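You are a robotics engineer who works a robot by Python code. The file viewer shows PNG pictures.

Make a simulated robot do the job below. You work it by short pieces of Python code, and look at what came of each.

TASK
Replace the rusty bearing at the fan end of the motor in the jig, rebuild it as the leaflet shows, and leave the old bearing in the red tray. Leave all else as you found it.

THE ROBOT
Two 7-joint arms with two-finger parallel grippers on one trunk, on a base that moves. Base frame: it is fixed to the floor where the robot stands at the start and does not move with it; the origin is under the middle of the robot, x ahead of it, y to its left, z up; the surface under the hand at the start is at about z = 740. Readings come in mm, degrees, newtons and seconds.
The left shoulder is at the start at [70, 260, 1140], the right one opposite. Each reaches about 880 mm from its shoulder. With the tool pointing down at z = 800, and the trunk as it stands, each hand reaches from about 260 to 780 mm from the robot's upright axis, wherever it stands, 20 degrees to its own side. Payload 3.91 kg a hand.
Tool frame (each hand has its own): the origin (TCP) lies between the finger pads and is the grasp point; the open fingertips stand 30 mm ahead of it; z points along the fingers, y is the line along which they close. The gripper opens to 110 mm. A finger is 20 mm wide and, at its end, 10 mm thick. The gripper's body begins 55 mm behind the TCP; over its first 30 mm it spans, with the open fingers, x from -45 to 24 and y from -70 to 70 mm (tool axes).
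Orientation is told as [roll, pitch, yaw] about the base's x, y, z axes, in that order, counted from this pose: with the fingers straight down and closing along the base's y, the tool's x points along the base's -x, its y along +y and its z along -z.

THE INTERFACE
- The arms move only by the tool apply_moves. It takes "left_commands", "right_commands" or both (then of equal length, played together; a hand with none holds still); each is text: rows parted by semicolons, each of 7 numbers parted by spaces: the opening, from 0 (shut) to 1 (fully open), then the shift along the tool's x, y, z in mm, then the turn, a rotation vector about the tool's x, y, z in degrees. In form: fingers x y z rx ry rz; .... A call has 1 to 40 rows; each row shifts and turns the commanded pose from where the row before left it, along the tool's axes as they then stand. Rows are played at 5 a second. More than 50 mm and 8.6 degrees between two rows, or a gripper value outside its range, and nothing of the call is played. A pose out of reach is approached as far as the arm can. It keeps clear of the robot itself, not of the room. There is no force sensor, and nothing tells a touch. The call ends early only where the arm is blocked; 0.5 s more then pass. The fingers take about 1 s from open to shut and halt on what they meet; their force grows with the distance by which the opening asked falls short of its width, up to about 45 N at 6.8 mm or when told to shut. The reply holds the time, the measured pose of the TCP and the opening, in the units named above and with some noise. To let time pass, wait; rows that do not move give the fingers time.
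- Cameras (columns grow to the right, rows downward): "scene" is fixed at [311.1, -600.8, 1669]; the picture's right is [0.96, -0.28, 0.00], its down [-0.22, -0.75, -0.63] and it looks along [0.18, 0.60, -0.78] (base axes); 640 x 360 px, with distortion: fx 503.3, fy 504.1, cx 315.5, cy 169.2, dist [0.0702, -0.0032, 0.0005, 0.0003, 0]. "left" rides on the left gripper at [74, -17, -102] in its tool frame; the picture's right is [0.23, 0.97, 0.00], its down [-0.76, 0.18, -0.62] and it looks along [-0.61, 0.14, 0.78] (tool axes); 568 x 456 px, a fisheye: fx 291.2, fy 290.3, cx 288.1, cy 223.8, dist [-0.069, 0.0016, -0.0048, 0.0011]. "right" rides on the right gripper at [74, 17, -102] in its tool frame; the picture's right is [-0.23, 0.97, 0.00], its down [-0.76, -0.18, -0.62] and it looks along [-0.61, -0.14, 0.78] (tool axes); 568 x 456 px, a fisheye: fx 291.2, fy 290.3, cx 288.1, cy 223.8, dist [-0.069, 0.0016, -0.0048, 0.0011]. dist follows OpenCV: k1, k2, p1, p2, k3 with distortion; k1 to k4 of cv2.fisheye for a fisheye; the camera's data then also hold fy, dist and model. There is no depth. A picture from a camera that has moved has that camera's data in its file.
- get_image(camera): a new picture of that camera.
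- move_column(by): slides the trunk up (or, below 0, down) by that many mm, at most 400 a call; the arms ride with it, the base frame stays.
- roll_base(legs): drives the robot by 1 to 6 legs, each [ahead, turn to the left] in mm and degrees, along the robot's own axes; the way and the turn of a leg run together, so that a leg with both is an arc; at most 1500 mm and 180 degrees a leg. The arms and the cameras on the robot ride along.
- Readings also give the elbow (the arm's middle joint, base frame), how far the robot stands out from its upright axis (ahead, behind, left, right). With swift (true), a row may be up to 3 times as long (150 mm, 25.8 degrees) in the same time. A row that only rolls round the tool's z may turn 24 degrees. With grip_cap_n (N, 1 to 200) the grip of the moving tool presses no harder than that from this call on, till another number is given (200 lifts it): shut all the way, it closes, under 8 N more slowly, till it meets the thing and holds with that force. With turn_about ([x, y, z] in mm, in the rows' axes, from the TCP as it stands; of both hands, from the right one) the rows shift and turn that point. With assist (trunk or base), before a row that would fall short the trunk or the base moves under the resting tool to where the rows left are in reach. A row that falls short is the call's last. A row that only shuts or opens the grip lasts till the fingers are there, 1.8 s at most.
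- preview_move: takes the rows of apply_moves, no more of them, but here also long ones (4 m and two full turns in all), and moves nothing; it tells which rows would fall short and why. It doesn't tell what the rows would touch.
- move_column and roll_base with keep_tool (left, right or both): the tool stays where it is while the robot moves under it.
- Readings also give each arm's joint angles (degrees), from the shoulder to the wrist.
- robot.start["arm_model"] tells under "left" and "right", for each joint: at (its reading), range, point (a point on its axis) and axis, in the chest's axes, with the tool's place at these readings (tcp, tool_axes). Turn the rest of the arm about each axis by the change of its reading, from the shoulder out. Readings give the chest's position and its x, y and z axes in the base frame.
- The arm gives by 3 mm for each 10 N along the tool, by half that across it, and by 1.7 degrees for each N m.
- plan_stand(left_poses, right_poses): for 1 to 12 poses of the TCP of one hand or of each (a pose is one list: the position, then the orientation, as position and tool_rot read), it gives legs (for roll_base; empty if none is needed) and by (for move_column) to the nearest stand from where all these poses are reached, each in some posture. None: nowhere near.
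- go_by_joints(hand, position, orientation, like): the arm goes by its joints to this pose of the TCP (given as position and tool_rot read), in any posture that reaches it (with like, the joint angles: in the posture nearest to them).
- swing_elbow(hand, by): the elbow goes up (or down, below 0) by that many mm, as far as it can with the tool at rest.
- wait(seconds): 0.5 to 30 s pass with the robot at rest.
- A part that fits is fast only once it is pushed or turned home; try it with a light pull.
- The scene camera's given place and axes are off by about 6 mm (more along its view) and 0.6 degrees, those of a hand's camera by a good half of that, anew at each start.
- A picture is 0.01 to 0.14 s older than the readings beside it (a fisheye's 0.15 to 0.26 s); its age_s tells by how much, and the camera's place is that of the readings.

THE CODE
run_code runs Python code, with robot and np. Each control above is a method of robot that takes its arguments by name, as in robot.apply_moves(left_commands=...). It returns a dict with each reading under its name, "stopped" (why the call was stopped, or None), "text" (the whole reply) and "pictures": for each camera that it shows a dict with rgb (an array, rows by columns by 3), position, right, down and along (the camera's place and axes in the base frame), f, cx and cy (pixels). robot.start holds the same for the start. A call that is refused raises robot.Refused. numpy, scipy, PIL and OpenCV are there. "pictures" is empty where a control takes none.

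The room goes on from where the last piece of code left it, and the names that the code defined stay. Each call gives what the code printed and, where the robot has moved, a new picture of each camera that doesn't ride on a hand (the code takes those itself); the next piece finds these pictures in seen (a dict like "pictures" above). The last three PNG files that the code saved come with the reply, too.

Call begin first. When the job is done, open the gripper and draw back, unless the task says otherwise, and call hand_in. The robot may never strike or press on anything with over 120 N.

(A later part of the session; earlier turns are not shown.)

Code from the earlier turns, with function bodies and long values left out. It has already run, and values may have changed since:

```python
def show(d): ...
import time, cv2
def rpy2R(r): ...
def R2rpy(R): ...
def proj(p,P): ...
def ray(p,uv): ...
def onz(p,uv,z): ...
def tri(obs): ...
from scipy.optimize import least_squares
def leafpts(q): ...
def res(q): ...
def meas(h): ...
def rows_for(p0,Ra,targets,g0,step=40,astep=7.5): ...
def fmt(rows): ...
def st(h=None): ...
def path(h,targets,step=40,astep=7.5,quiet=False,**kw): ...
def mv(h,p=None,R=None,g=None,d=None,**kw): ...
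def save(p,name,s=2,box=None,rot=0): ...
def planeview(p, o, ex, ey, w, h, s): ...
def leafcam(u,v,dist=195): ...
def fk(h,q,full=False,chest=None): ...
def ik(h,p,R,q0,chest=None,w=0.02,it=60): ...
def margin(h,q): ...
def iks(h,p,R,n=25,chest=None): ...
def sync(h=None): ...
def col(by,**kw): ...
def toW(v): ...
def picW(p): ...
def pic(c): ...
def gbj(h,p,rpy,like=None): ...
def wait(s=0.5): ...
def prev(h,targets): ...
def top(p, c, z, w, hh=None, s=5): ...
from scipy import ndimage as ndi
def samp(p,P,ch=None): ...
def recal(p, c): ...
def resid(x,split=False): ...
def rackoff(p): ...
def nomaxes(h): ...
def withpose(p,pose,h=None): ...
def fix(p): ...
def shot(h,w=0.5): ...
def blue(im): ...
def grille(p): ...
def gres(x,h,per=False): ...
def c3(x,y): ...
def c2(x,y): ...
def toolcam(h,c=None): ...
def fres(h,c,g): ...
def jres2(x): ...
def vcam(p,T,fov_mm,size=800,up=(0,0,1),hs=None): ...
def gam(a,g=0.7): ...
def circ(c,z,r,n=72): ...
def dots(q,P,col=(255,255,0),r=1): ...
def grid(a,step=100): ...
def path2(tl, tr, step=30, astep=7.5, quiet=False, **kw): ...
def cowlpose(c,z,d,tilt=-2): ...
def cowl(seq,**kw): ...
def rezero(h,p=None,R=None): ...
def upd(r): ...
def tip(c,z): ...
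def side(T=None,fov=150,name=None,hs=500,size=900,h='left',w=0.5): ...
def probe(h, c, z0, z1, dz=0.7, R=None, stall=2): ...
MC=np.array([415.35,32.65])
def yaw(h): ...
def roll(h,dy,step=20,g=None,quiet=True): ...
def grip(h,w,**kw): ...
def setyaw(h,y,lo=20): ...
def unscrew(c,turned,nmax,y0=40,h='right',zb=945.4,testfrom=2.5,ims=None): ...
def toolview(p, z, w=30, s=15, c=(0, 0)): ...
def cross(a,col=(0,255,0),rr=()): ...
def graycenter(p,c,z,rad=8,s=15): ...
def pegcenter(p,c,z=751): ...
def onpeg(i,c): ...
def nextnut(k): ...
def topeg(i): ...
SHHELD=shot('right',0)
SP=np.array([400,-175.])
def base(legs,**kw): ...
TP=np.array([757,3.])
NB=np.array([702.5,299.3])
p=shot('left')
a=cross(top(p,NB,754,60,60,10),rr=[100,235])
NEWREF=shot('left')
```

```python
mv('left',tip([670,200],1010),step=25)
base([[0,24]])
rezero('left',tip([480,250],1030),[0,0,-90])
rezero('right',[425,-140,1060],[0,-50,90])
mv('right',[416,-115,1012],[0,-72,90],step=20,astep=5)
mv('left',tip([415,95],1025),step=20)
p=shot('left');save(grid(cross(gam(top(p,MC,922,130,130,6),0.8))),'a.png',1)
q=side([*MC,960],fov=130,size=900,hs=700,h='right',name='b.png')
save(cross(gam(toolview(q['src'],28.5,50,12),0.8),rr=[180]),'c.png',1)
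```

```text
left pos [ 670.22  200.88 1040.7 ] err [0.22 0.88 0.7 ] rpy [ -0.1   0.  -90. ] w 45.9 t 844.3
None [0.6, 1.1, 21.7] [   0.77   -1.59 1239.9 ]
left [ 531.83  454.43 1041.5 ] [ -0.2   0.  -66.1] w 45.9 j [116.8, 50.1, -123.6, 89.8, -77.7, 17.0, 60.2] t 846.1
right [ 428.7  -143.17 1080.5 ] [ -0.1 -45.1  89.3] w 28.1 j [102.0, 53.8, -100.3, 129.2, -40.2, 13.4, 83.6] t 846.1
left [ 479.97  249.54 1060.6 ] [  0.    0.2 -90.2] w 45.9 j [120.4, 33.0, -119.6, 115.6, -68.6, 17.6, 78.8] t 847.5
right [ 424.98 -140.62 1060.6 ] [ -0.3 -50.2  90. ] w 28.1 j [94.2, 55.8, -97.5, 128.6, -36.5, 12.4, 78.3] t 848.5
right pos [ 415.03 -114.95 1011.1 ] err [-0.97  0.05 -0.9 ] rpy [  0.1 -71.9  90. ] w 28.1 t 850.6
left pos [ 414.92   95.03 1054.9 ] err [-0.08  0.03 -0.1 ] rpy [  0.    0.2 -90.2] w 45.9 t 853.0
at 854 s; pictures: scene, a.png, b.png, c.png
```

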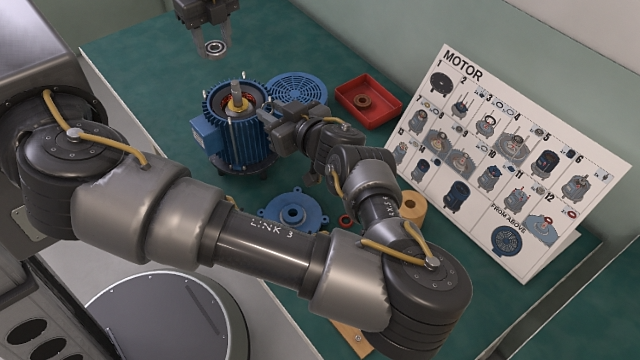

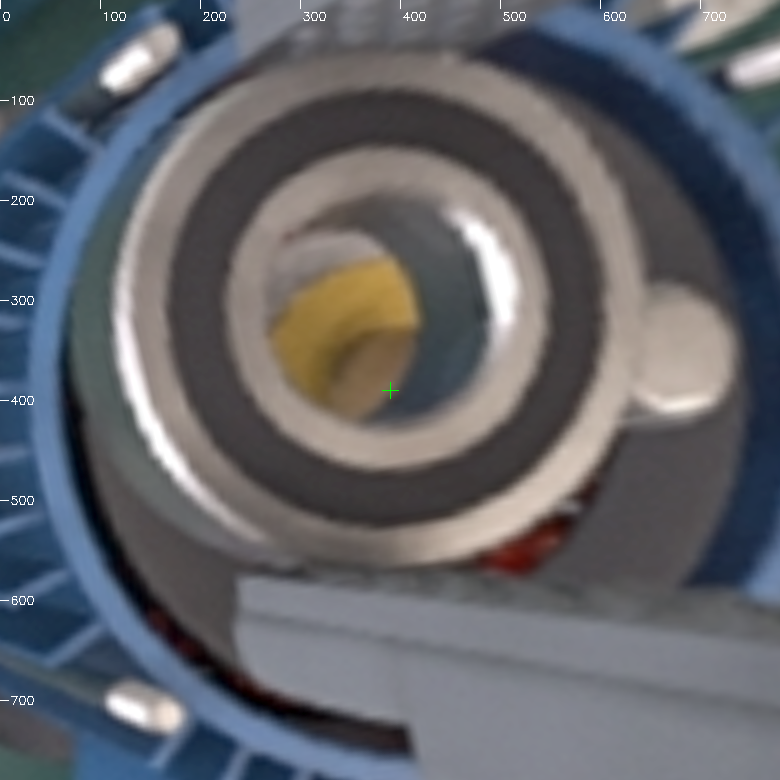

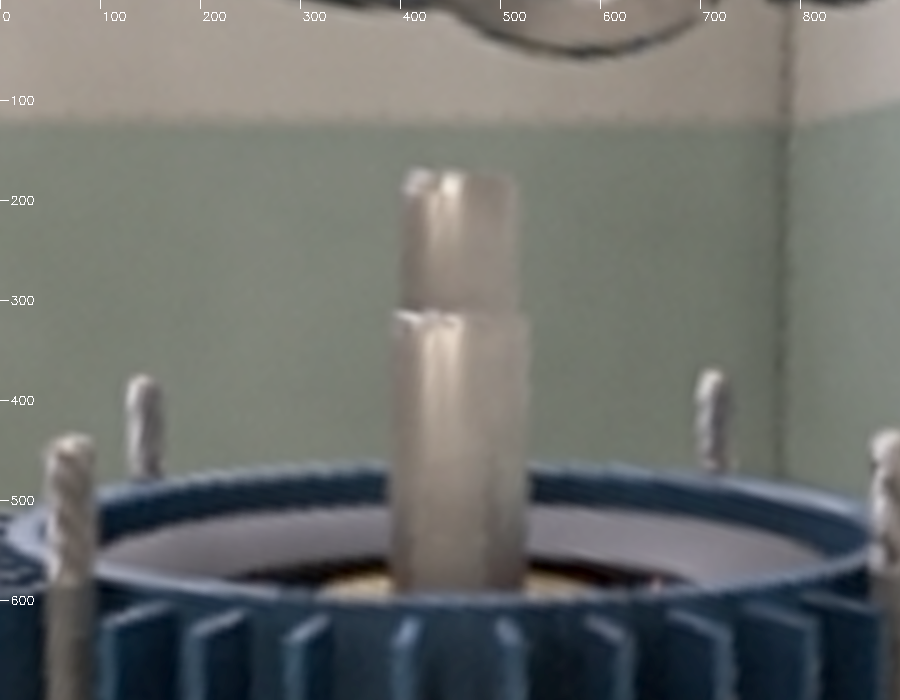

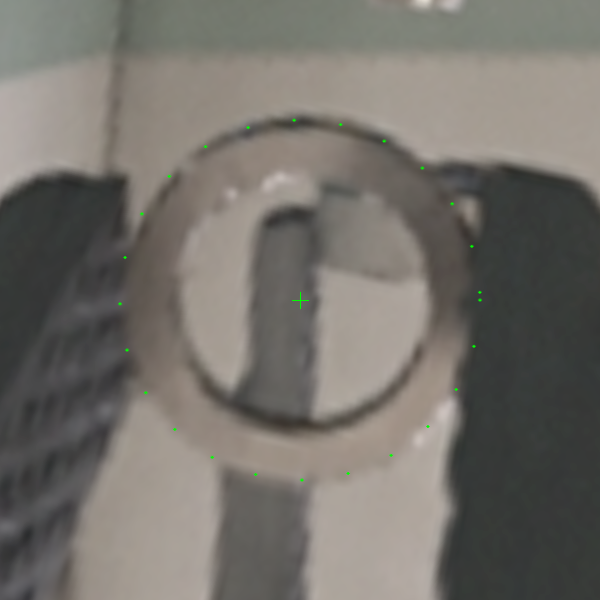

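```python
def circfit(im,s,r,c0=(0,0),dr=2.0,sign=None,angs=None,ch=None,show=None,freer=True):
    # im: plane picture, s px/mm; returns centre offset (right,down) in mm from the picture's middle
    f=im.astype(np.float32);f=f.mean(2) if ch is None else ch(f)
    f=ndi.gaussian_filter(f,s*0.15);h,w=f.shape;c=np.array(c0,float)
    A=np.radians(np.arange(0,360,4) if angs is None else np.array(angs));t=np.arange(-dr,dr+.01,0.05)
    for it in range(3):
        X=w/2-.5+(c[0]+(r+t)[None]*np.cos(A)[:,None])*s;Y=h/2-.5+(c[1]+(r+t)[None]*np.sin(A)[:,None])*s
        g=np.gradient(ndi.map_coordinates(f,[Y,X],order=1),axis=1);g=np.abs(g) if sign is None else g*sign
        k=g.argmax(1);wt=np.clip(g.max(1),0,None);wt=np.minimum(wt/np.percentile(wt,60),1)*((k>0)&(k<len(t)-1))
        P=c+(r+t[k])[:,None]*np.c_[np.cos(A),np.sin(A)]
        sol=least_squares(lambda x:wt*(np.linalg.norm(P-x[:2],axis=1)-(x[2] if freer else r)),[*c,r],loss='cauchy',f_scale=0.15)
        c=sol.x[:2]
    rr=sol.x[2] if freer else r
    if show is not None:
        for a in A[::3]: cv2.circle(show,(int((w/2-.5+(c[0]+rr*np.cos(a))*s)*16),int((h/2-.5+(c[1]+rr*np.sin(a))*s)*16)),16,(255,0,0),-1,cv2.LINE_AA,4)
    return c,rr
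mv('left',tip([415,40],1003),step=15);mv('left',tip([415.5,-5],1003),step=15)
p=shot('left');im=top(p,MC,985,40,40,15);sh=cross(im)
c,r=circfit(im,15,8,sign=-1,dr=2.5,show=sh);print(c,r,'shaft',MC+[-c[1],-c[0]])
save(sh,'a.png',1)
```

```text
left pos [ 414.84   39.14 1033.1 ] err [-0.16 -0.86  0.1 ] rpy [  0.    0.2 -90.2] w 45.9 t 855.5
left pos [ 416.44   -5.17 1031.8 ] err [ 0.94 -0.17 -1.2 ] rpy [  0.    0.2 -90.2] w 45.9 t 856.8
[-0.92  0.79] 7.189525982449944 shaft [414.56  33.57]
at 857 s; pictures: scene, a.png
```

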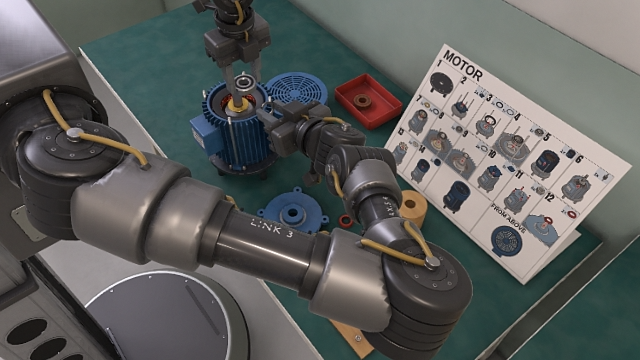

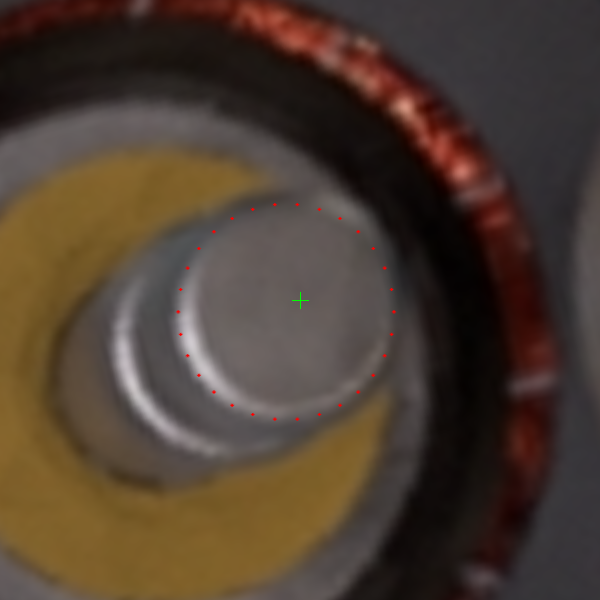

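```python
c=np.array([415.2,32.7])
mv('left',tip(c,1003),step=15);mv('left',tip(c,995),step=5)
a=side([*MC,980],fov=70,size=700,hs=420,h='right')['rgb']
for z in [991,987,982,978]: mv('left',tip(c,z),step=3)
b=side([*MC,980],fov=70,size=700,hs=420,h='right')['rgb']
p=shot('left',0)
save(np.hstack([grid(np.vstack([a,b])),cross(gam(toolview(p,22.7,42,20,c=(0.2,0)),0.8),rr=[140,200])]),'a.png',1)
```

```text
left pos [ 413.89   32.95 1033.  ] err [-1.31  0.25  0.  ] rpy [  0.    0.2 -90.2] w 45.9 t 858.4
left pos [ 415.6    34.53 1023.4 ] err [ 0.4   1.83 -1.6 ] rpy [  0.    0.2 -90.2] w 45.9 t 859.3
left pos [ 415.44   32.23 1019.  ] err [ 0.24 -0.47 -2.  ] rpy [  0.    0.2 -90.2] w 45.9 t 860.5
left pos [ 415.77   31.99 1017.3 ] err [ 0.57 -0.71  0.3 ] rpy [  0.    0.2 -90.2] w 45.9 t 861.2
left pos [ 416.16   31.62 1011.6 ] err [ 0.96 -1.08 -0.4 ] rpy [  0.    0.2 -90.2] w 45.9 t 862.0
left pos [ 415.44   32.23 1006.9 ] err [ 0.24 -0.47 -1.1 ] rpy [  0.    0.2 -90.2] w 45.9 t 862.6
at 863 s; pictures: scene, a.png
```

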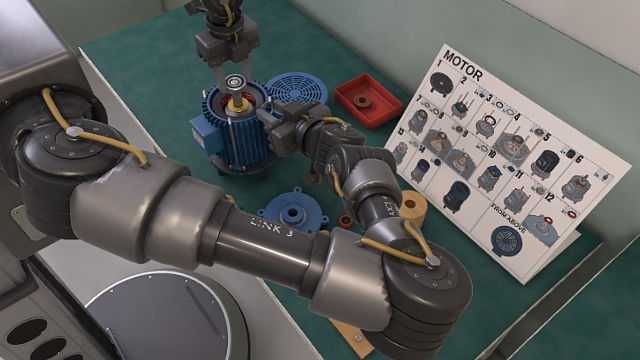

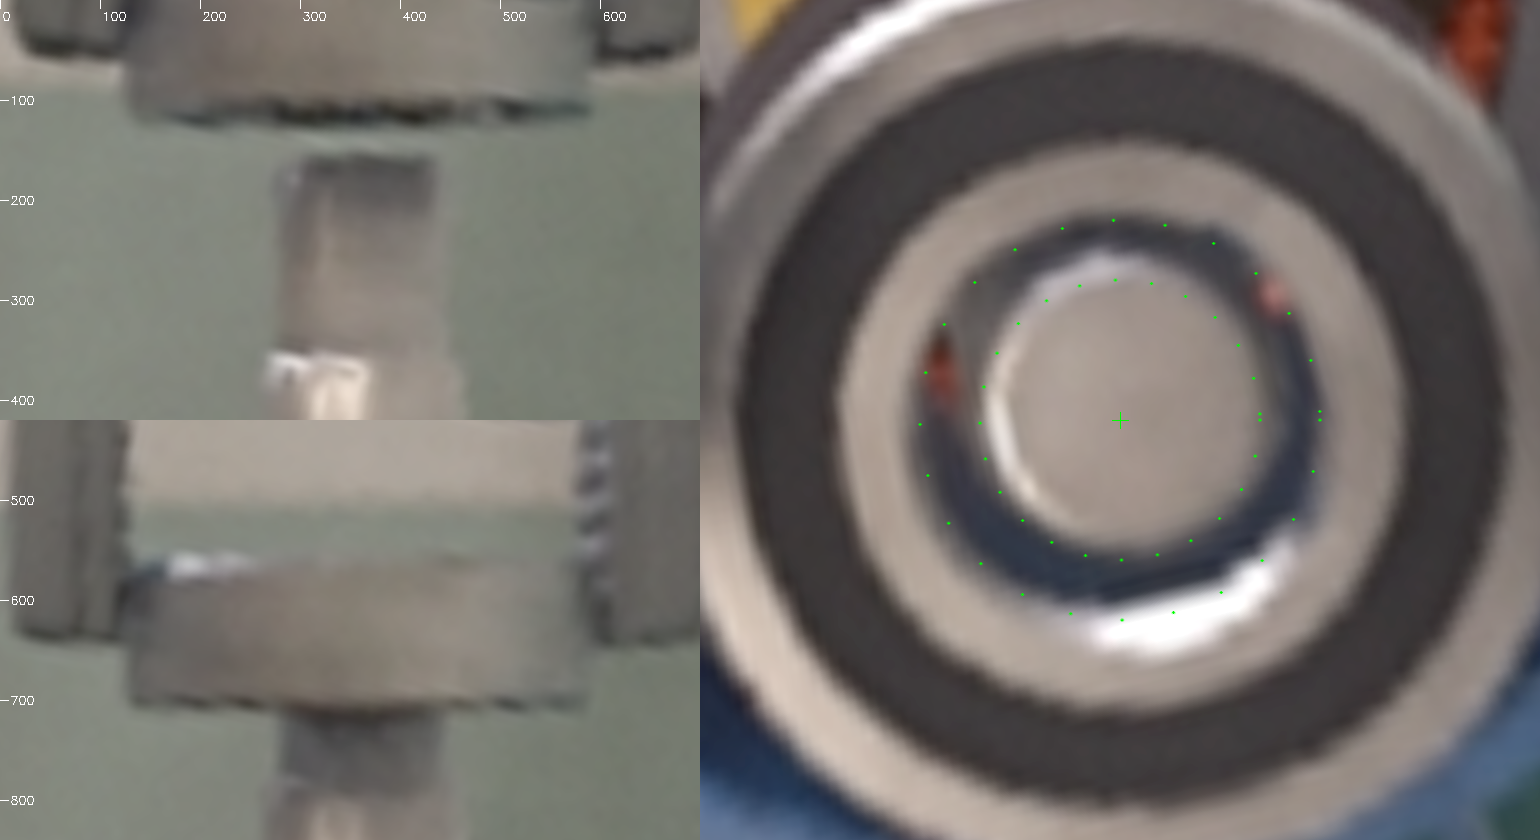

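```python
c=c+[0.25,0.9];mv('left',tip(c,978))
p=shot('left');a=cross(gam(toolview(p,22.7,42,15,c=(0.1,0.1)),0.8),rr=[105,150])
for z in [974,972,970,968,966]:
    mv('left',tip(c,z),step=3);wait(0.5)
b=side([*MC,970],fov=70,size=700,hs=630,h='right')['rgb']
save(np.hstack([a,grid(b)]),'a.png',1);st('left')
```

```text
left pos [ 416.05   33.5  1007.2 ] err [ 0.6 -0.1 -0.8] rpy [  0.    0.2 -90.2] w 45.9 t 863.6
left pos [ 414.65   34.05 1002.8 ] err [-0.8   0.45 -1.2 ] rpy [  0.    0.2 -90.2] w 45.9 t 864.8
left pos [ 416.83   33.83 1002.6 ] err [1.38 0.23 0.6 ] rpy [  0.    0.2 -90.2] w 45.9 t 865.8
left pos [ 415.99   34.16 1000.7 ] err [0.54 0.56 0.7 ] rpy [  0.    0.2 -90.2] w 45.9 t 866.9
left pos [415.58  33.14 998.5 ] err [ 0.13 -0.46  0.5 ] rpy [  0.    0.2 -90.2] w 45.9 t 867.9
left pos [414.89  34.38 995.6 ] err [-0.56  0.78 -0.4 ] rpy [  0.    0.2 -90.2] w 45.9 t 869.4
left [414.89  34.38 995.7 ] [  0.    0.2 -90.2] w 45.9 j [109.7, 2.4, -111.2, 114.4, -63.8, 10.0, 110.1] t 870.4
at 870 s; pictures: scene, a.png
```

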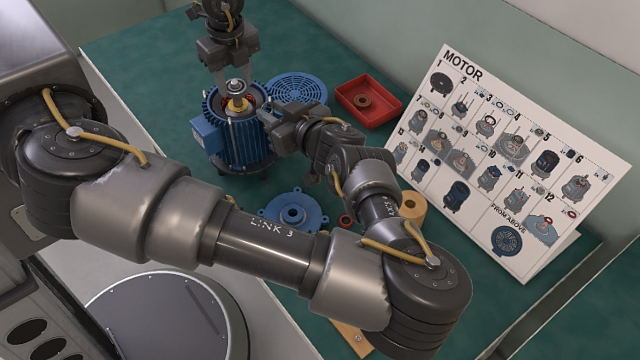

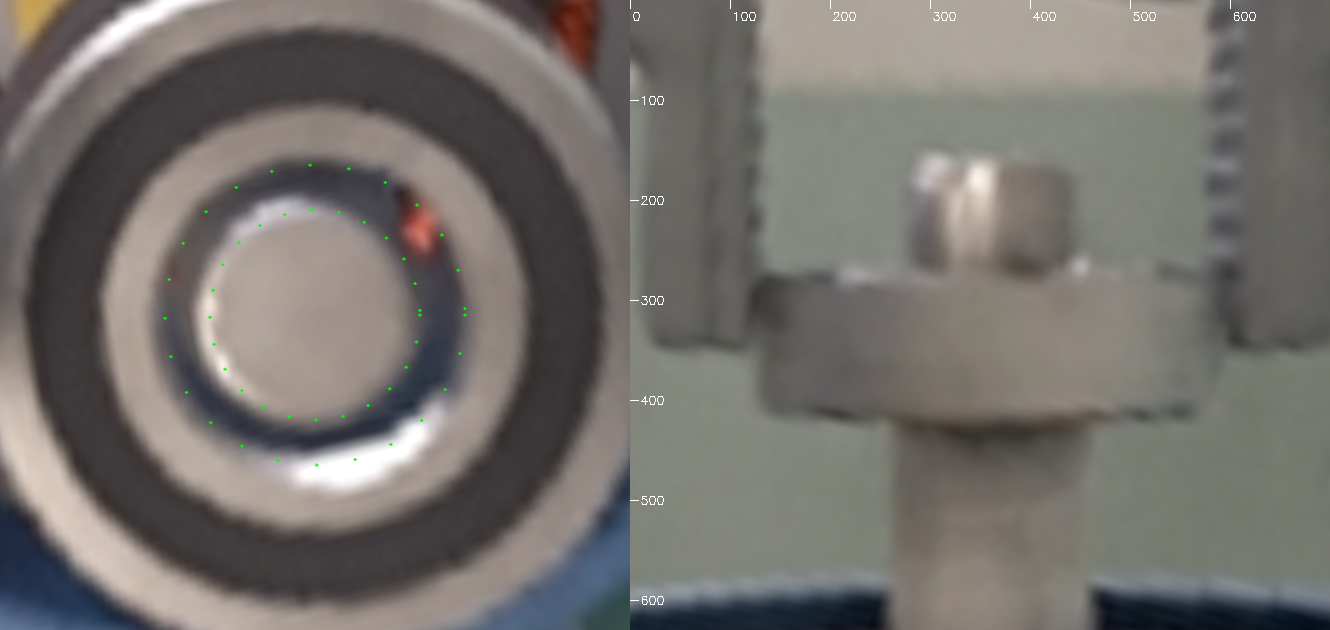

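```python
for z in [955,945,937]: mv('left',tip(c,z),step=3)
for z in [934,932,930,928,926,924]:
    mv('left',tip(c,z),step=3);wait(0.5)
b=side([*MC,945],fov=100,size=800,hs=560,h='right')['rgb']
p=shot('left',0)
save(np.hstack([cross(gam(toolview(p,22.7,56,10),0.8),rr=[100,235]),grid(b)]),'a.png',1);st('left')
```

```text
left pos [415.42  33.53 985.  ] err [-0.03 -0.07  0.  ] rpy [  0.    0.2 -90.2] w 45.9 t 871.6
left pos [415.06  33.99 974.2 ] err [-0.39  0.39 -0.8 ] rpy [  0.    0.2 -90.2] w 45.9 t 872.7
left pos [414.73  33.69 967.4 ] err [-0.72  0.09  0.4 ] rpy [  0.1   0.1 -90.2] w 45.9 t 873.6
left pos [415.27  32.62 962.  ] err [-0.18 -0.98 -2.  ] rpy [  0.1   0.1 -90.2] w 45.9 t 874.3
left pos [415.21  32.75 962.  ] err [-0.24 -0.85  0.  ] rpy [ -0.1  -0.1 -90.3] w 45.9 t 875.3
left pos [415.64  33.55 959.2 ] err [ 0.19 -0.05 -0.8 ] rpy [ -0.1  -0.1 -90.3] w 45.9 t 876.3
left pos [416.05  33.5  958.1 ] err [ 0.6 -0.1  0.1] rpy [ -0.1   0.1 -90.2] w 45.9 t 877.2
left pos [416.2   33.33 958.1 ] err [ 0.75 -0.27  2.1 ] rpy [ -0.1   0.  -90.2] w 45.9 t 878.0
left pos [416.05  33.5  958.1 ] err [ 0.6 -0.1  4.1] rpy [ -0.2   0.  -90.2] w 45.9 t 879.0
left [415.99  33.62 958.1 ] [ -0.2   0.  -90.2] w 45.9 j [105.7, 1.6, -114.2, 112.9, -62.2, 5.9, 108.9] t 880.0
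at 880 s; pictures: scene, a.png
```

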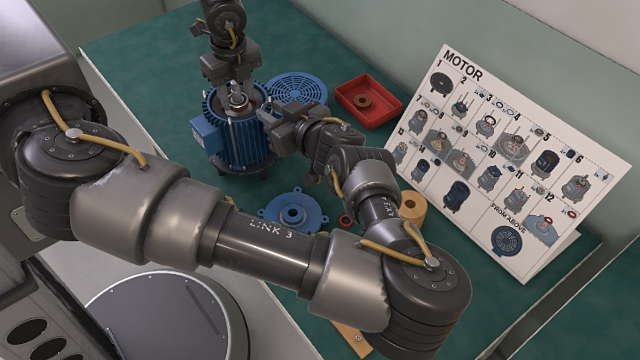

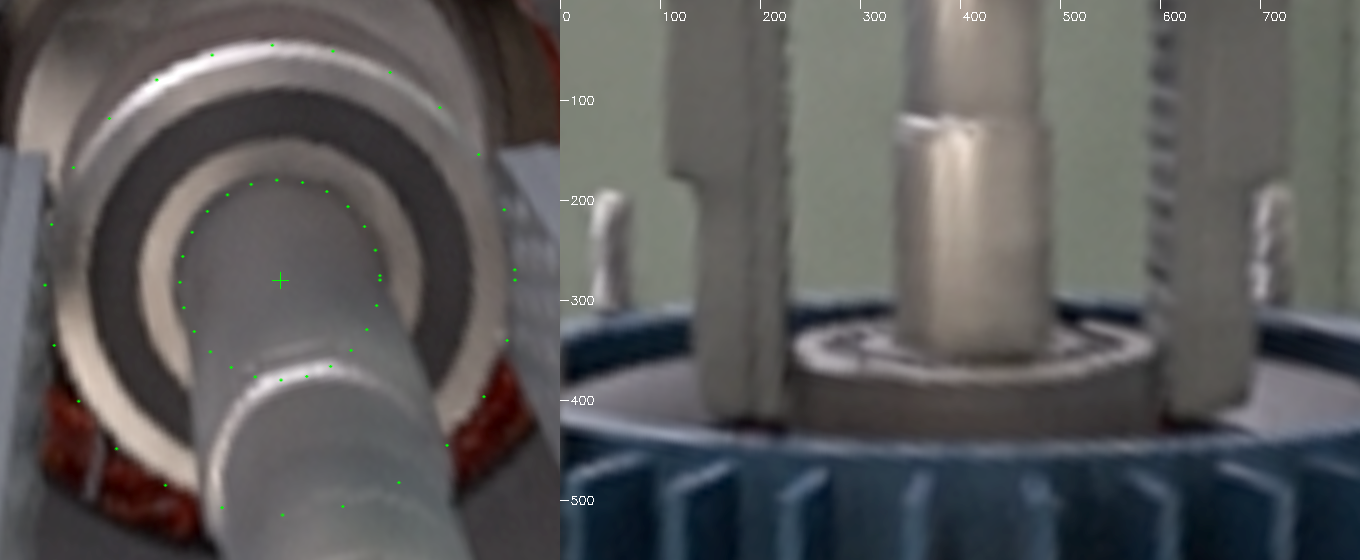

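```python
mv('left',tip(c,928),quiet=True);grip('left',54);mv('left',tip(c,1010),step=12)
NEWSEAT=side([*MC,945],fov=100,size=800,hs=560,h='right')
mv('left',[420,150,1040],[0,-30,-90],g=1);mv('left',[416,160,972],[0,-63,-90])
mv('right',[420,-130,1030],[0,-40,90],step=20,astep=5);mv('right',tip([420,-60],1010),[0,0,90],step=20,astep=5)
rezero('right',tip([415.4,20],1005),[0,0,90])
mv('right',tip([415.4,70],1000),step=15)
p=shot('right');im=top(p,MC,985.2,40,40,15)
save(np.hstack([cross(gam(im,0.8),rr=[105]),cross(gam(toolview(p,28.5,40,15),0.8),rr=[225,157])]),'a.png',1)
```

```text
left pos [ 415.41   34.07 1039.6 ] err [-0.04  0.47 -0.4 ] rpy [ -0.2   0.1 -90.2] w 54.1 t 883.6
left pos [ 419.88  152.65 1039.1 ] err [-0.12  2.65 -0.9 ] rpy [  0.  -29.9 -90.2] w 110.1 t 886.1
left pos [417.12 160.63 970.8 ] err [ 1.12  0.63 -1.2 ] rpy [ -0.2 -63.1 -90.1] w 110.1 t 888.3
right pos [ 419.63 -130.22 1030.7 ] err [-0.37 -0.22  0.7 ] rpy [  0.  -40.   89.8] w 28.1 t 890.3
right pos [ 420.95  -60.62 1040.8 ] err [ 0.95 -0.62  0.8 ] rpy [ 0.2 -0.1 89.7] w 28.1 t 892.5
right [ 413.42   19.26 1034.2 ] [ 0.1 -0.1 89.7] w 28.1 j [111.8, -3.2, -105.1, 107.7, -67.8, 16.0, 111.7] t 893.6
right pos [ 415.81   69.84 1028.9 ] err [ 0.41 -0.16 -1.1 ] rpy [ 0.1 -0.1 89.8] w 28.1 t 895.1
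at 896 s; pictures: scene, a.png
```

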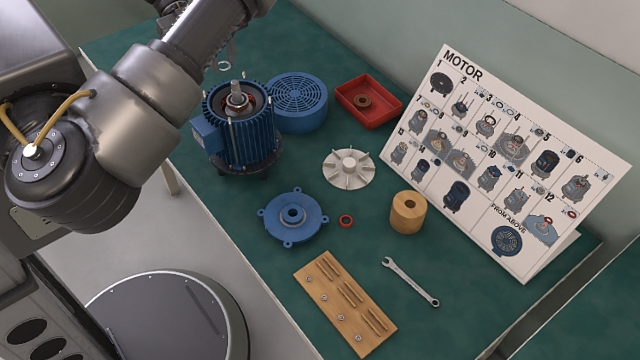

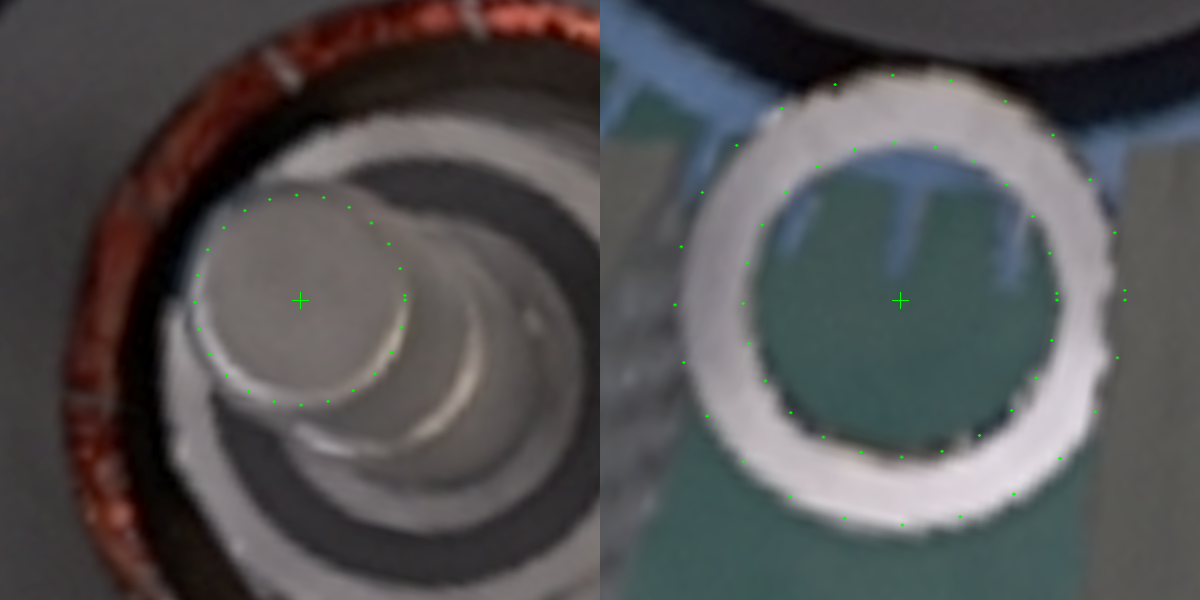

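```python
c=np.array([416.1,32.4])
mv('right',tip(c,1000),step=12);mv('right',tip(c,990),step=5);mv('right',tip(c,983.5),step=2)
p=shot('right')
b=side([*MC,982],fov=60,size=800,hs=800,w=0)['rgb']
save(np.hstack([cross(gam(toolview(p,28.5,40,20,c=(-0.2,0.4)),0.8),rr=[140,205]),grid(b)]),'a.png',1)
```

```text
right pos [ 415.01   31.43 1029.6 ] err [-1.09 -0.97 -0.4 ] rpy [ 0.1 -0.2 89.8] w 28.1 t 896.7
right pos [ 416.59   32.96 1021.1 ] err [0.49 0.56 1.1 ] rpy [ 0.1  0.  89.7] w 28.1 t 897.5
right pos [ 416.1    33.37 1014.  ] err [0.   0.97 0.5 ] rpy [ 0.1  0.  89.7] w 28.1 t 898.5
at 899 s; pictures: scene, a.png
```

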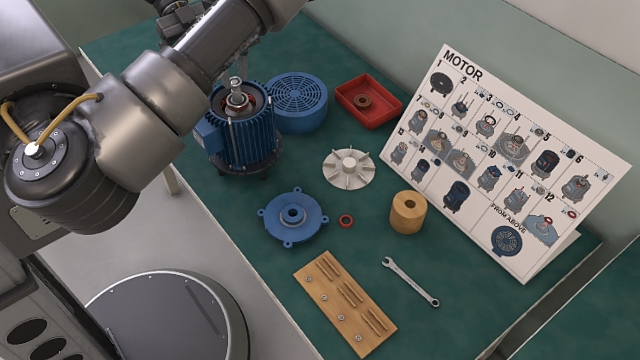

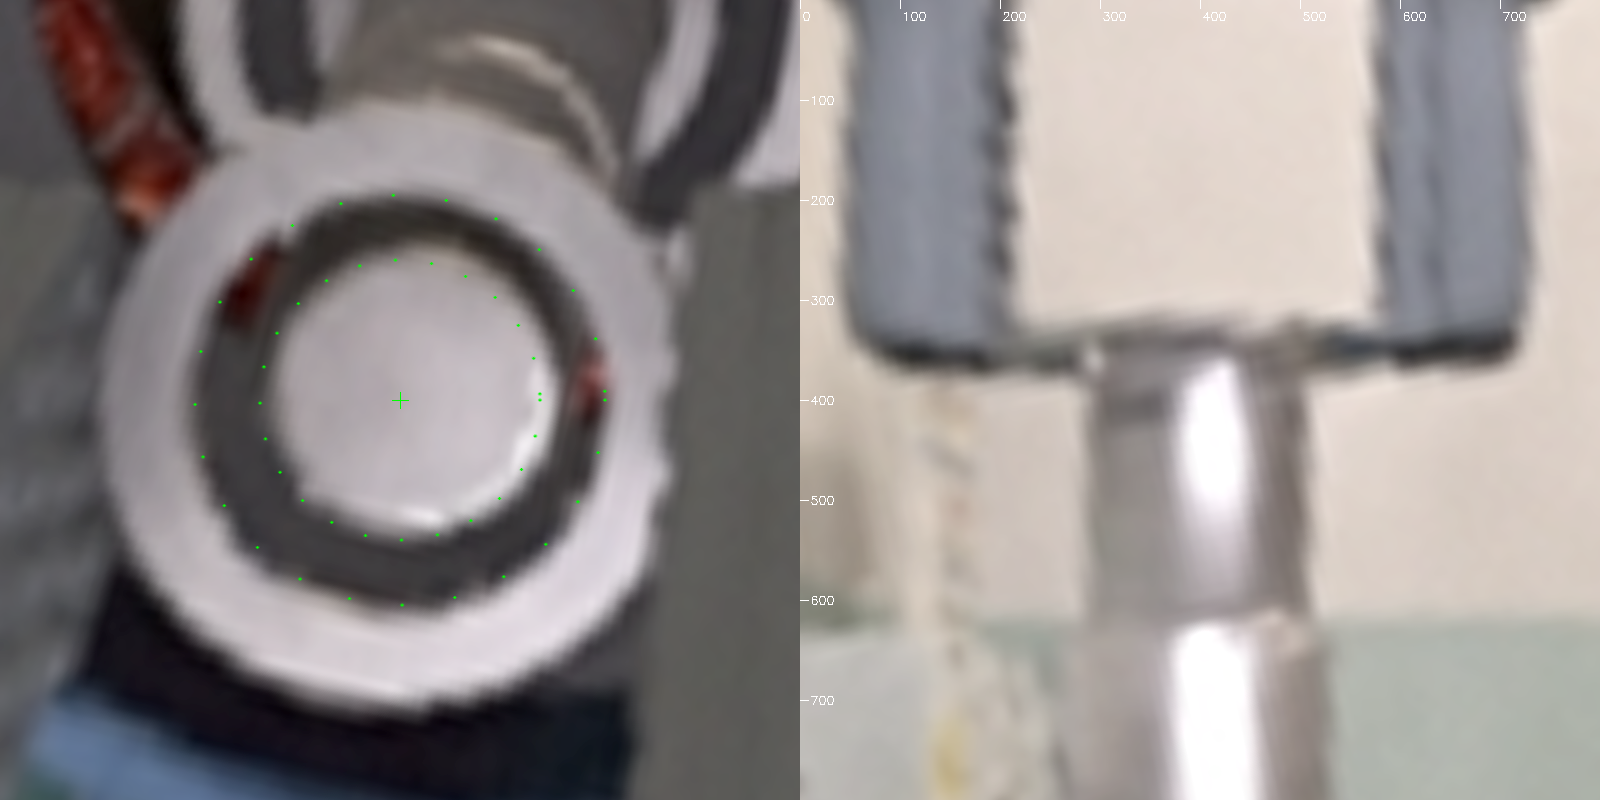

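```python
c=c+[-0.6,-0.35]
ims=[];ims2=[]
for z in [975,968,965,963,960]:
    mv('right',tip(c,z),step=2)
    if z in(968,963,960):
        p=shot('right');ims.append(cross(gam(toolview(p,28.5,40,12,c=(-0.2,0.4)),0.8),rr=[180]))
        ims2.append(side([*MC,965],fov=50,size=480,hs=300,w=0)['rgb'])
save(np.vstack([np.hstack(ims),np.hstack(ims2)]),'a.png',1)
```

```text
right pos [ 415.81   31.54 1004.3 ] err [ 0.31 -0.51 -0.7 ] rpy [ 0.1  0.  89.8] w 28.1 t 900.6
right pos [414.77  31.63 998.8 ] err [-0.73 -0.42  0.8 ] rpy [ 0.1  0.  89.8] w 28.1 t 902.5
right pos [415.82  33.48 996.2 ] err [0.32 1.43 1.2 ] rpy [ 0.2  0.  89.8] w 28.1 t 903.8
right pos [415.33  31.41 993.4 ] err [-0.17 -0.64  0.4 ] rpy [ 0.2  0.  89.8] w 28.1 t 904.3
right pos [415.31  32.17 990.3 ] err [-0.19  0.12  0.3 ] rpy [ 0.2  0.  89.8] w 28.1 t 905.6
at 906 s; pictures: scene, a.png
```

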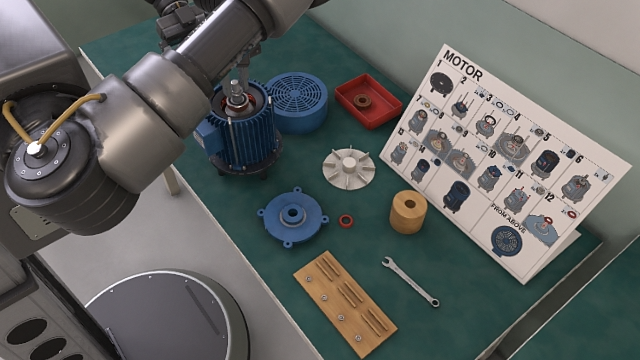

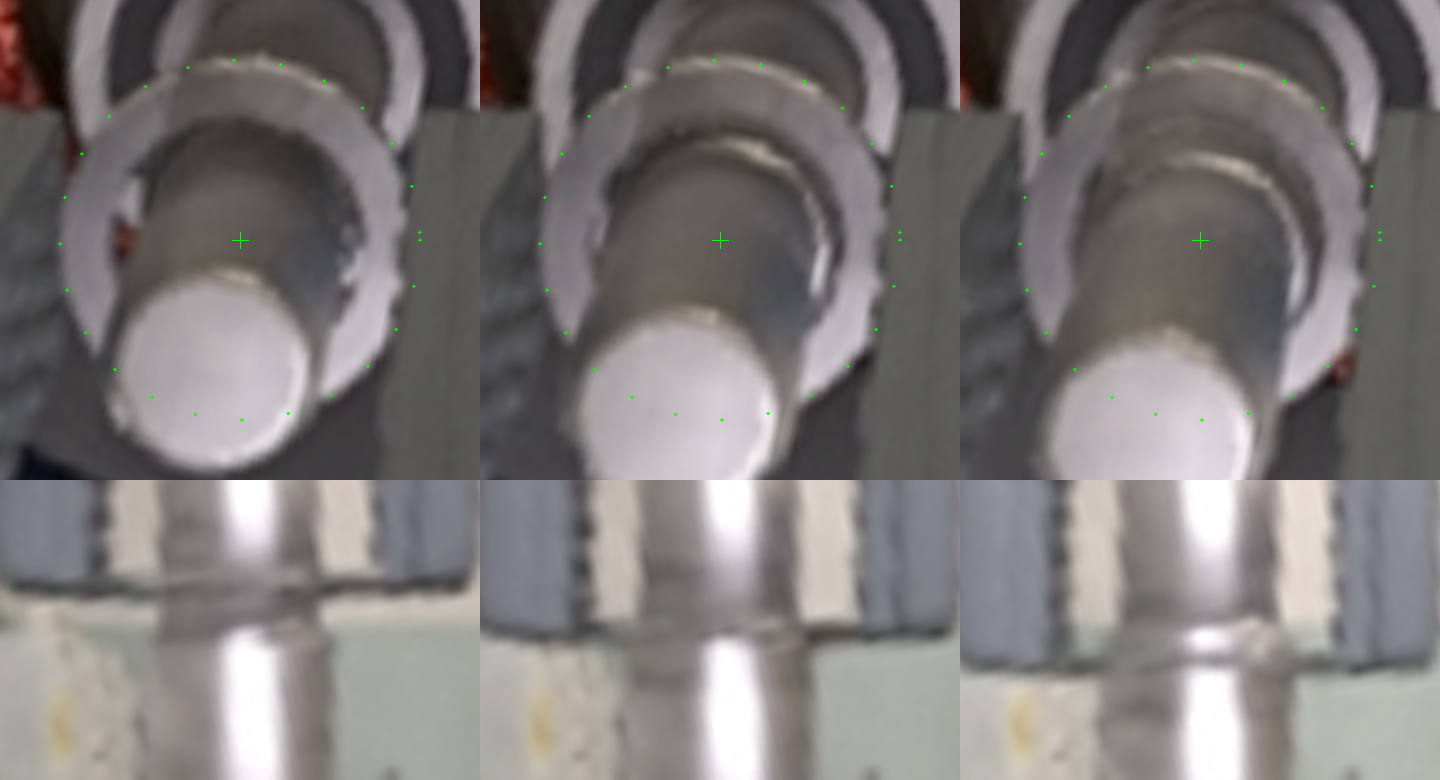

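```python
mv('right',tip(c,941),step=3)
for z in [938.5,937,935.5,934]: mv('right',tip(c,z));wait(0.5)
mv('right',tip(c,936.3),quiet=True);wait(0.5)
grip('right',38,grip_cap_n=200);mv('right',tip(c,960),step=6)
p=shot('right');a=cross(gam(top(p,MC,937.5,60,60,10),0.8),rr=[150,235])
mv('right',tip(c,1005),step=10)
q=side([*MC,942],fov=80,size=1200,hs=400)
save(np.vstack([np.hstack([a,a*0]),grid(q['rgb'])]),'a.png',1)
```

```text
right pos [416.57  32.64 971.5 ] err [1.07 0.59 0.5 ] rpy [ 0.2 -0.1 89.8] w 28.1 t 907.7
right pos [415.82  30.47 969.6 ] err [ 0.32 -1.58  1.1 ] rpy [ 0.2 -0.1 89.8] w 28.1 t 908.4
right pos [415.87  31.95 968.  ] err [ 0.37 -0.1   1.  ] rpy [ 0.2  0.  89.8] w 28.1 t 909.4
right pos [415.62  32.16 966.7 ] err [0.12 0.11 1.2 ] rpy [ 0.1 -0.1 89.8] w 28.1 t 910.3
right pos [415.75  32.21 966.7 ] err [0.25 0.16 2.7 ] rpy [ 0.1  0.  89.8] w 28.1 t 911.2
right pos [415.89  31.19 990.7 ] err [ 0.39 -0.86  0.7 ] rpy [ 0.1  0.  89.8] w 38.1 t 914.7
right pos [ 415.89   31.73 1035.8 ] err [ 0.39 -0.32  0.8 ] rpy [ 0.  -0.1 89.8] w 38.1 t 916.6
at 917 s; pictures: scene, a.png
```

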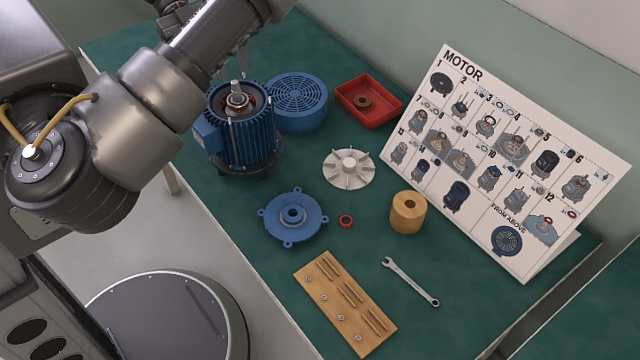

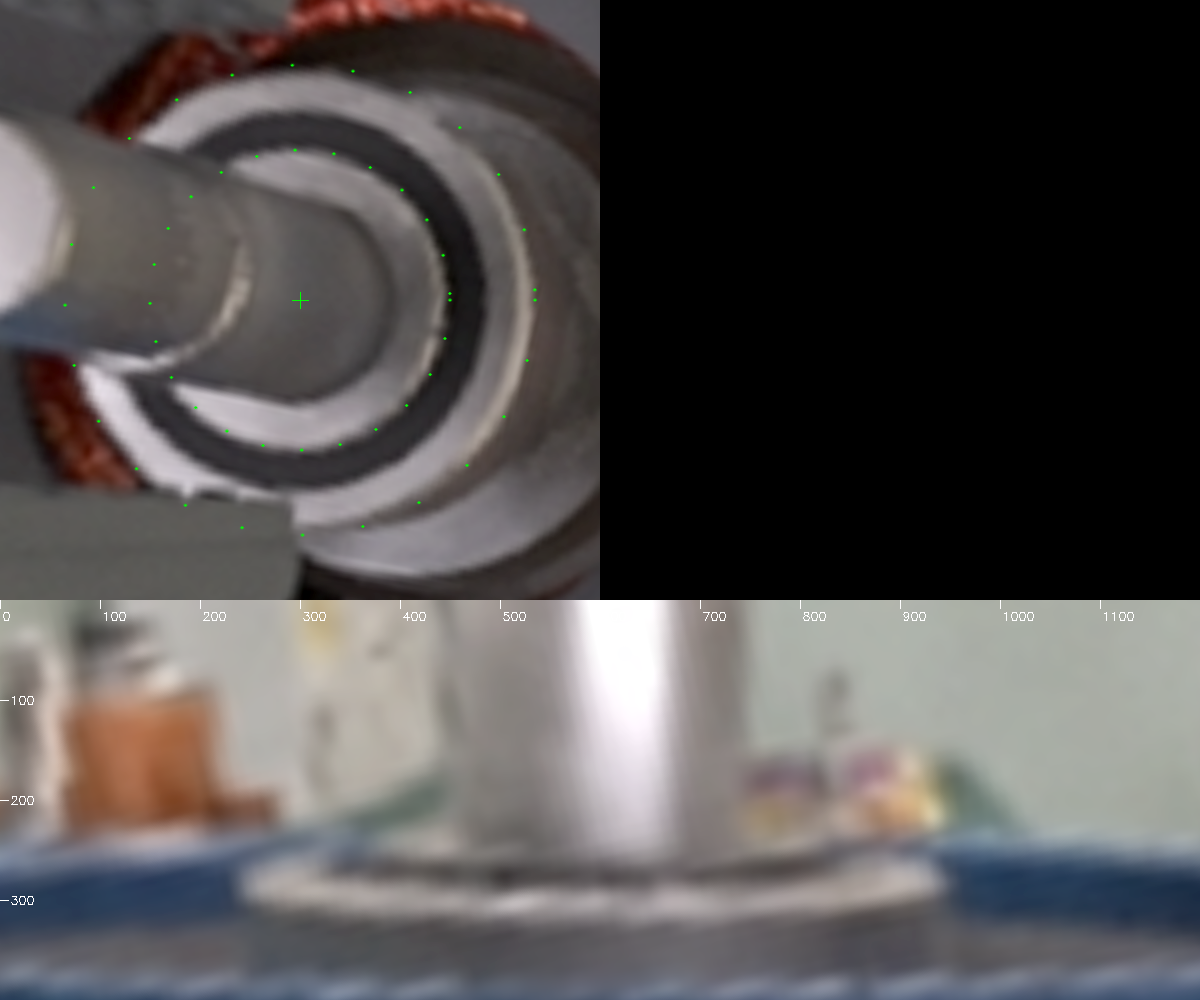

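```python
MCR=c.copy()
mv('right',tip([420,-175],1005),g=62/110);mv('right',tip([420,-175],900));mv('right',tip(SP,800),step=25)
p=shot('right');im=top(p,SP,769.5,70,70,10);sh=cross(gam(im,0.8))
cc,r=circfit(im,10,10.3,dr=2.5,show=sh,angs=np.arange(-100,100,4));print(cc,r)
save(np.hstack([sh,cross(gam(top(p,SP,758,140,140,5),0.8),rr=[350])]),'a.png',1)
```

```text
right pos [ 420.43 -174.1  1034.2 ] err [ 0.43  0.9  -0.8 ] rpy [ 0.   0.  89.8] w 61.8 t 919.0
right pos [ 421.35 -174.78  930.8 ] err [1.35 0.22 0.8 ] rpy [ 0.1  0.  89.8] w 61.8 t 920.0
right pos [ 400.44 -175.97  828.8 ] err [ 0.44 -0.97 -1.2 ] rpy [ 0.   0.  89.8] w 61.8 t 921.6
[-0.13  0.44] 10.65948918078708
at 922 s; pictures: scene, a.png
```

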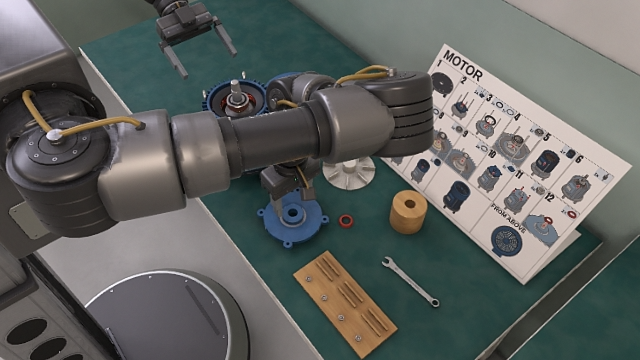

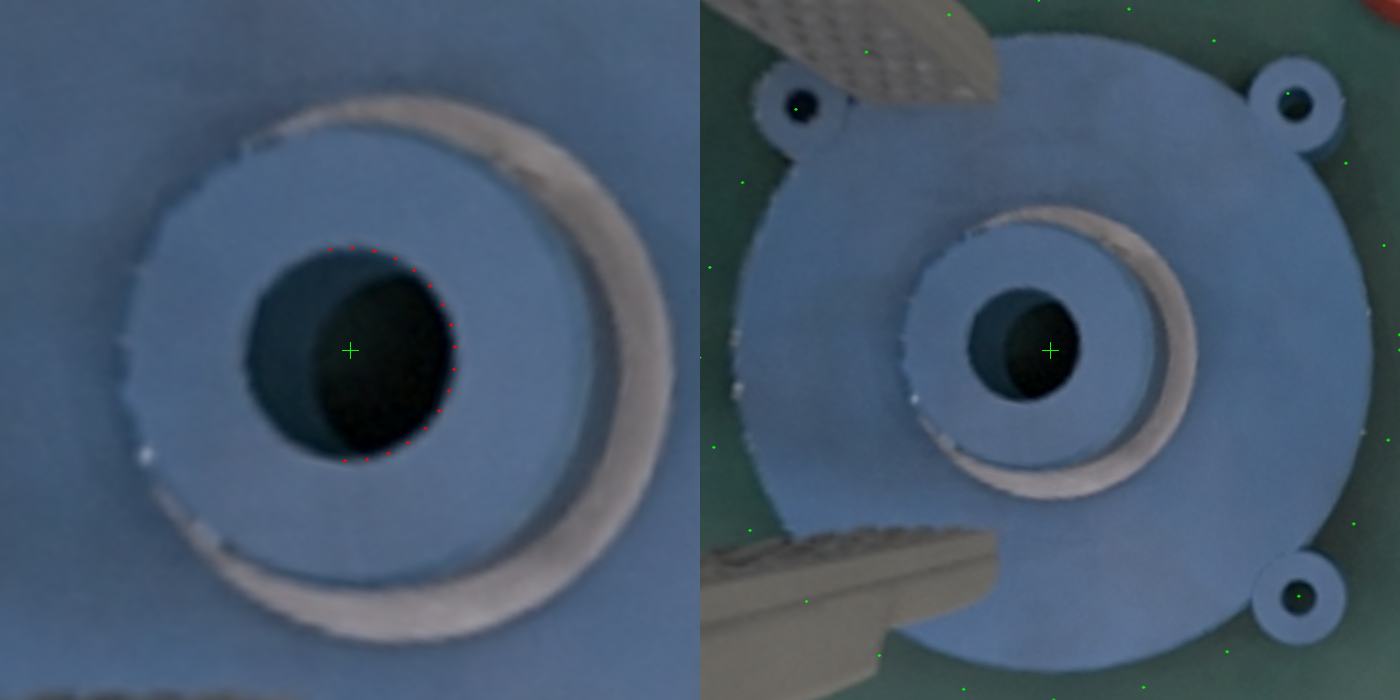

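```python
c=SP+[-0.4,0]
mv('right',tip(c,759.0),step=8);print(grip('right',0))
mv('right',tip(c,800),step=8);mv('right',tip([420,-175],900),step=25);mv('right',tip([420,-175],1020),step=25);mv('right',tip(MCR,1020),step=20)
p=shot('right');SH2=p
def shieldfit(p):
    out=[];ims=[]
    for (x,y,z,r) in[(49.5,-49.5,31.3,3.5),(49.5,49.5,31.3,3.5),(0,0,19.5,10.6)]:
        im=toolview(p,z,30,12,c=(x,y));sh=cross(gam(im,0.8))
        cc,rr=circfit(im,12,r,dr=1.8,sign=1,show=sh,ch=lambda f:f[...,2]);out.append([x-cc[1],y+cc[0],rr]);ims.append(sh)
    return np.array(out),np.hstack(ims)
o1,i1=shieldfit(SHHELD);o2,i2=shieldfit(SH2);print(o1,o2)
save(np.vstack([i1,i2]),'a.png',1)
q=side([*MC,985],fov=170,size=1000,hs=700,w=0,name='b.png')
```

```text
right pos [ 398.89 -174.17  788.6 ] err [-0.71  0.83 -0.4 ] rpy [ 0.   0.  89.8] w 61.8 t 923.7
45.0
right pos [ 399.69 -174.06  831.1 ] err [0.09 0.94 1.1 ] rpy [ 0.1  0.  89.8] w 45.0 t 927.6
right pos [ 420.81 -175.32  929.8 ] err [ 0.81 -0.32 -0.2 ] rpy [ 0.1  0.  89.8] w 45.0 t 929.0
right pos [ 422.77 -174.16 1049.4 ] err [ 2.77  0.84 -0.6 ] rpy [ 0.1  0.  89.8] w 45.0 t 930.5
right pos [ 416.74   32.25 1051.5 ] err [1.24 0.2  1.5 ] rpy [ 0.2  0.  89.7] w 45.0 t 933.4
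[[ 48.42 -48.52   3.62]
 [ 48.76  49.16   3.6 ]
 [ -0.42   0.26  10.59]] [[ 48.88 -49.07   3.62]
 [ 49.52  49.13   3.59]
 [ -0.08   0.18  10.59]]
at 934 s; pictures: scene, a.png, b.png
```

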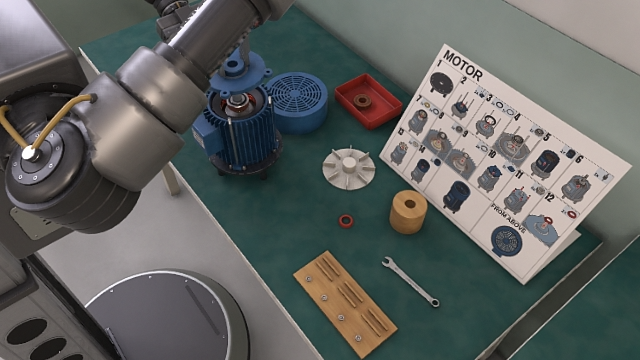

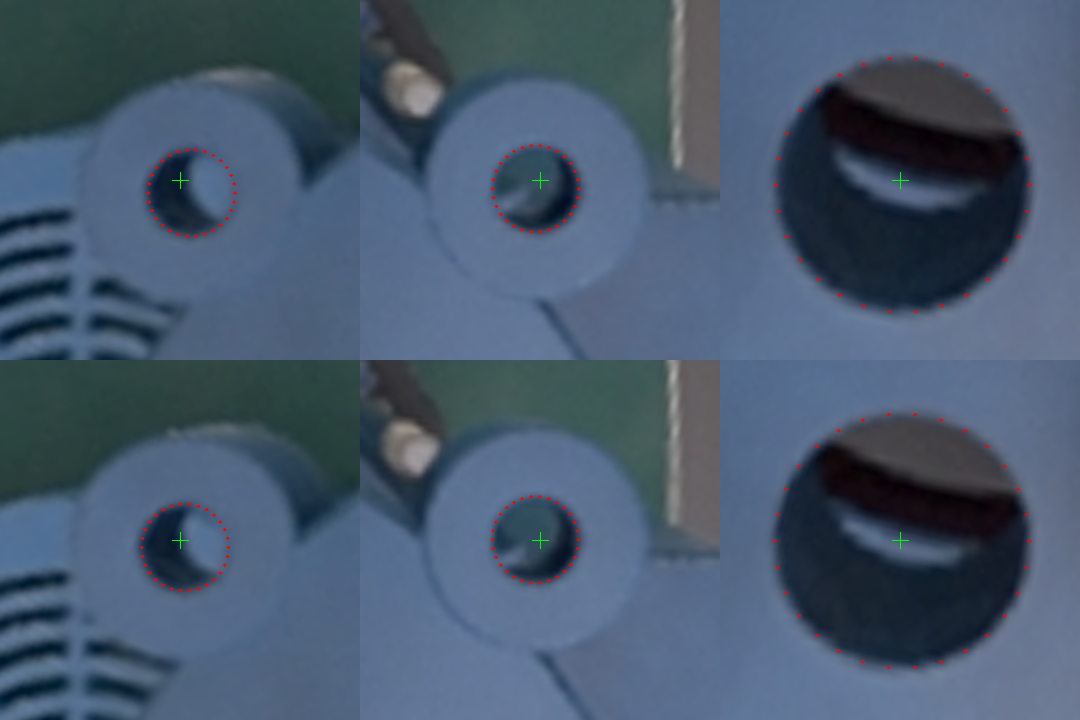

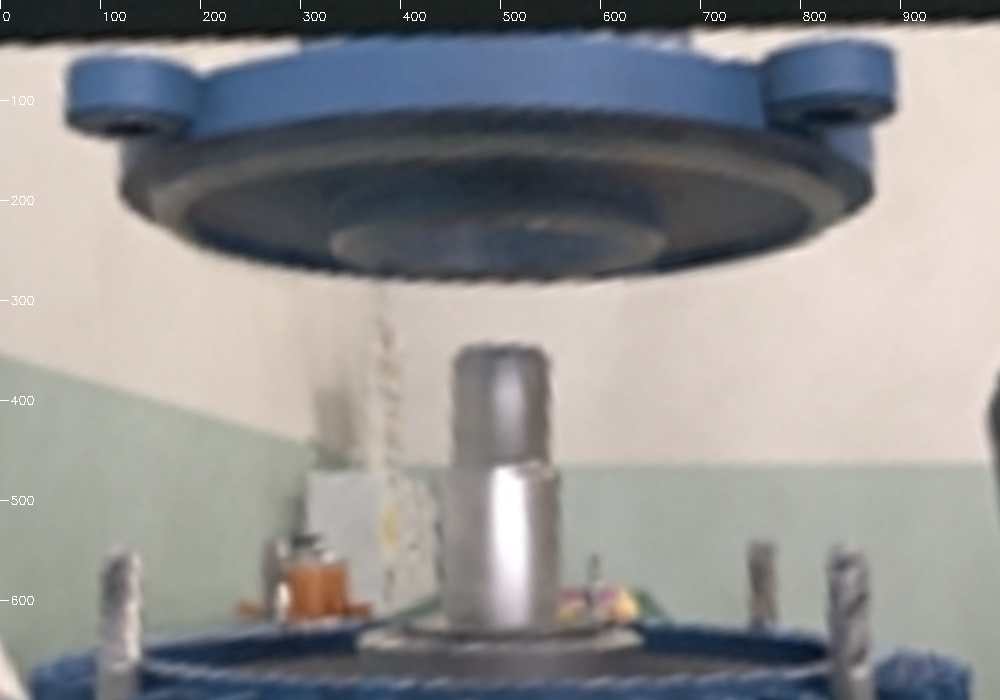

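```python
c=MCR+[-0.6,0.2]
for z in [998,992,986,980,975]: mv('right',tip(c,z),step=4)
p=shot('right')
a=cross(gam(toolview(p,19.5,40,15,c=(-0.08,0.18)),0.8),rr=[105,159])
q=side([*MC,960],fov=170,size=1400,hs=500,w=0)
save(np.vstack([np.hstack([a,np.zeros((600,800,3),np.uint8)]),grid(q['rgb'])]),'a.png',1)
```

```text
right pos [ 415.1    32.47 1025.4 ] err [ 0.2   0.22 -2.6 ] rpy [ 0.2  0.  89.7] w 45.0 t 935.5
right pos [ 415.62   32.16 1020.6 ] err [ 0.72 -0.09 -1.4 ] rpy [ 0.2  0.  89.7] w 45.0 t 936.4
right pos [ 415.57   32.29 1015.1 ] err [ 0.67  0.04 -0.9 ] rpy [ 0.2  0.  89.7] w 45.0 t 937.1
right pos [ 415.25   32.3  1009.7 ] err [ 0.35  0.05 -0.3 ] rpy [ 0.2  0.  89.7] w 45.0 t 937.8
right pos [ 415.8    30.69 1005.5 ] err [ 0.9  -1.56  0.5 ] rpy [ 0.2  0.  89.7] w 45.0 t 938.4
at 939 s; pictures: scene, a.png
```

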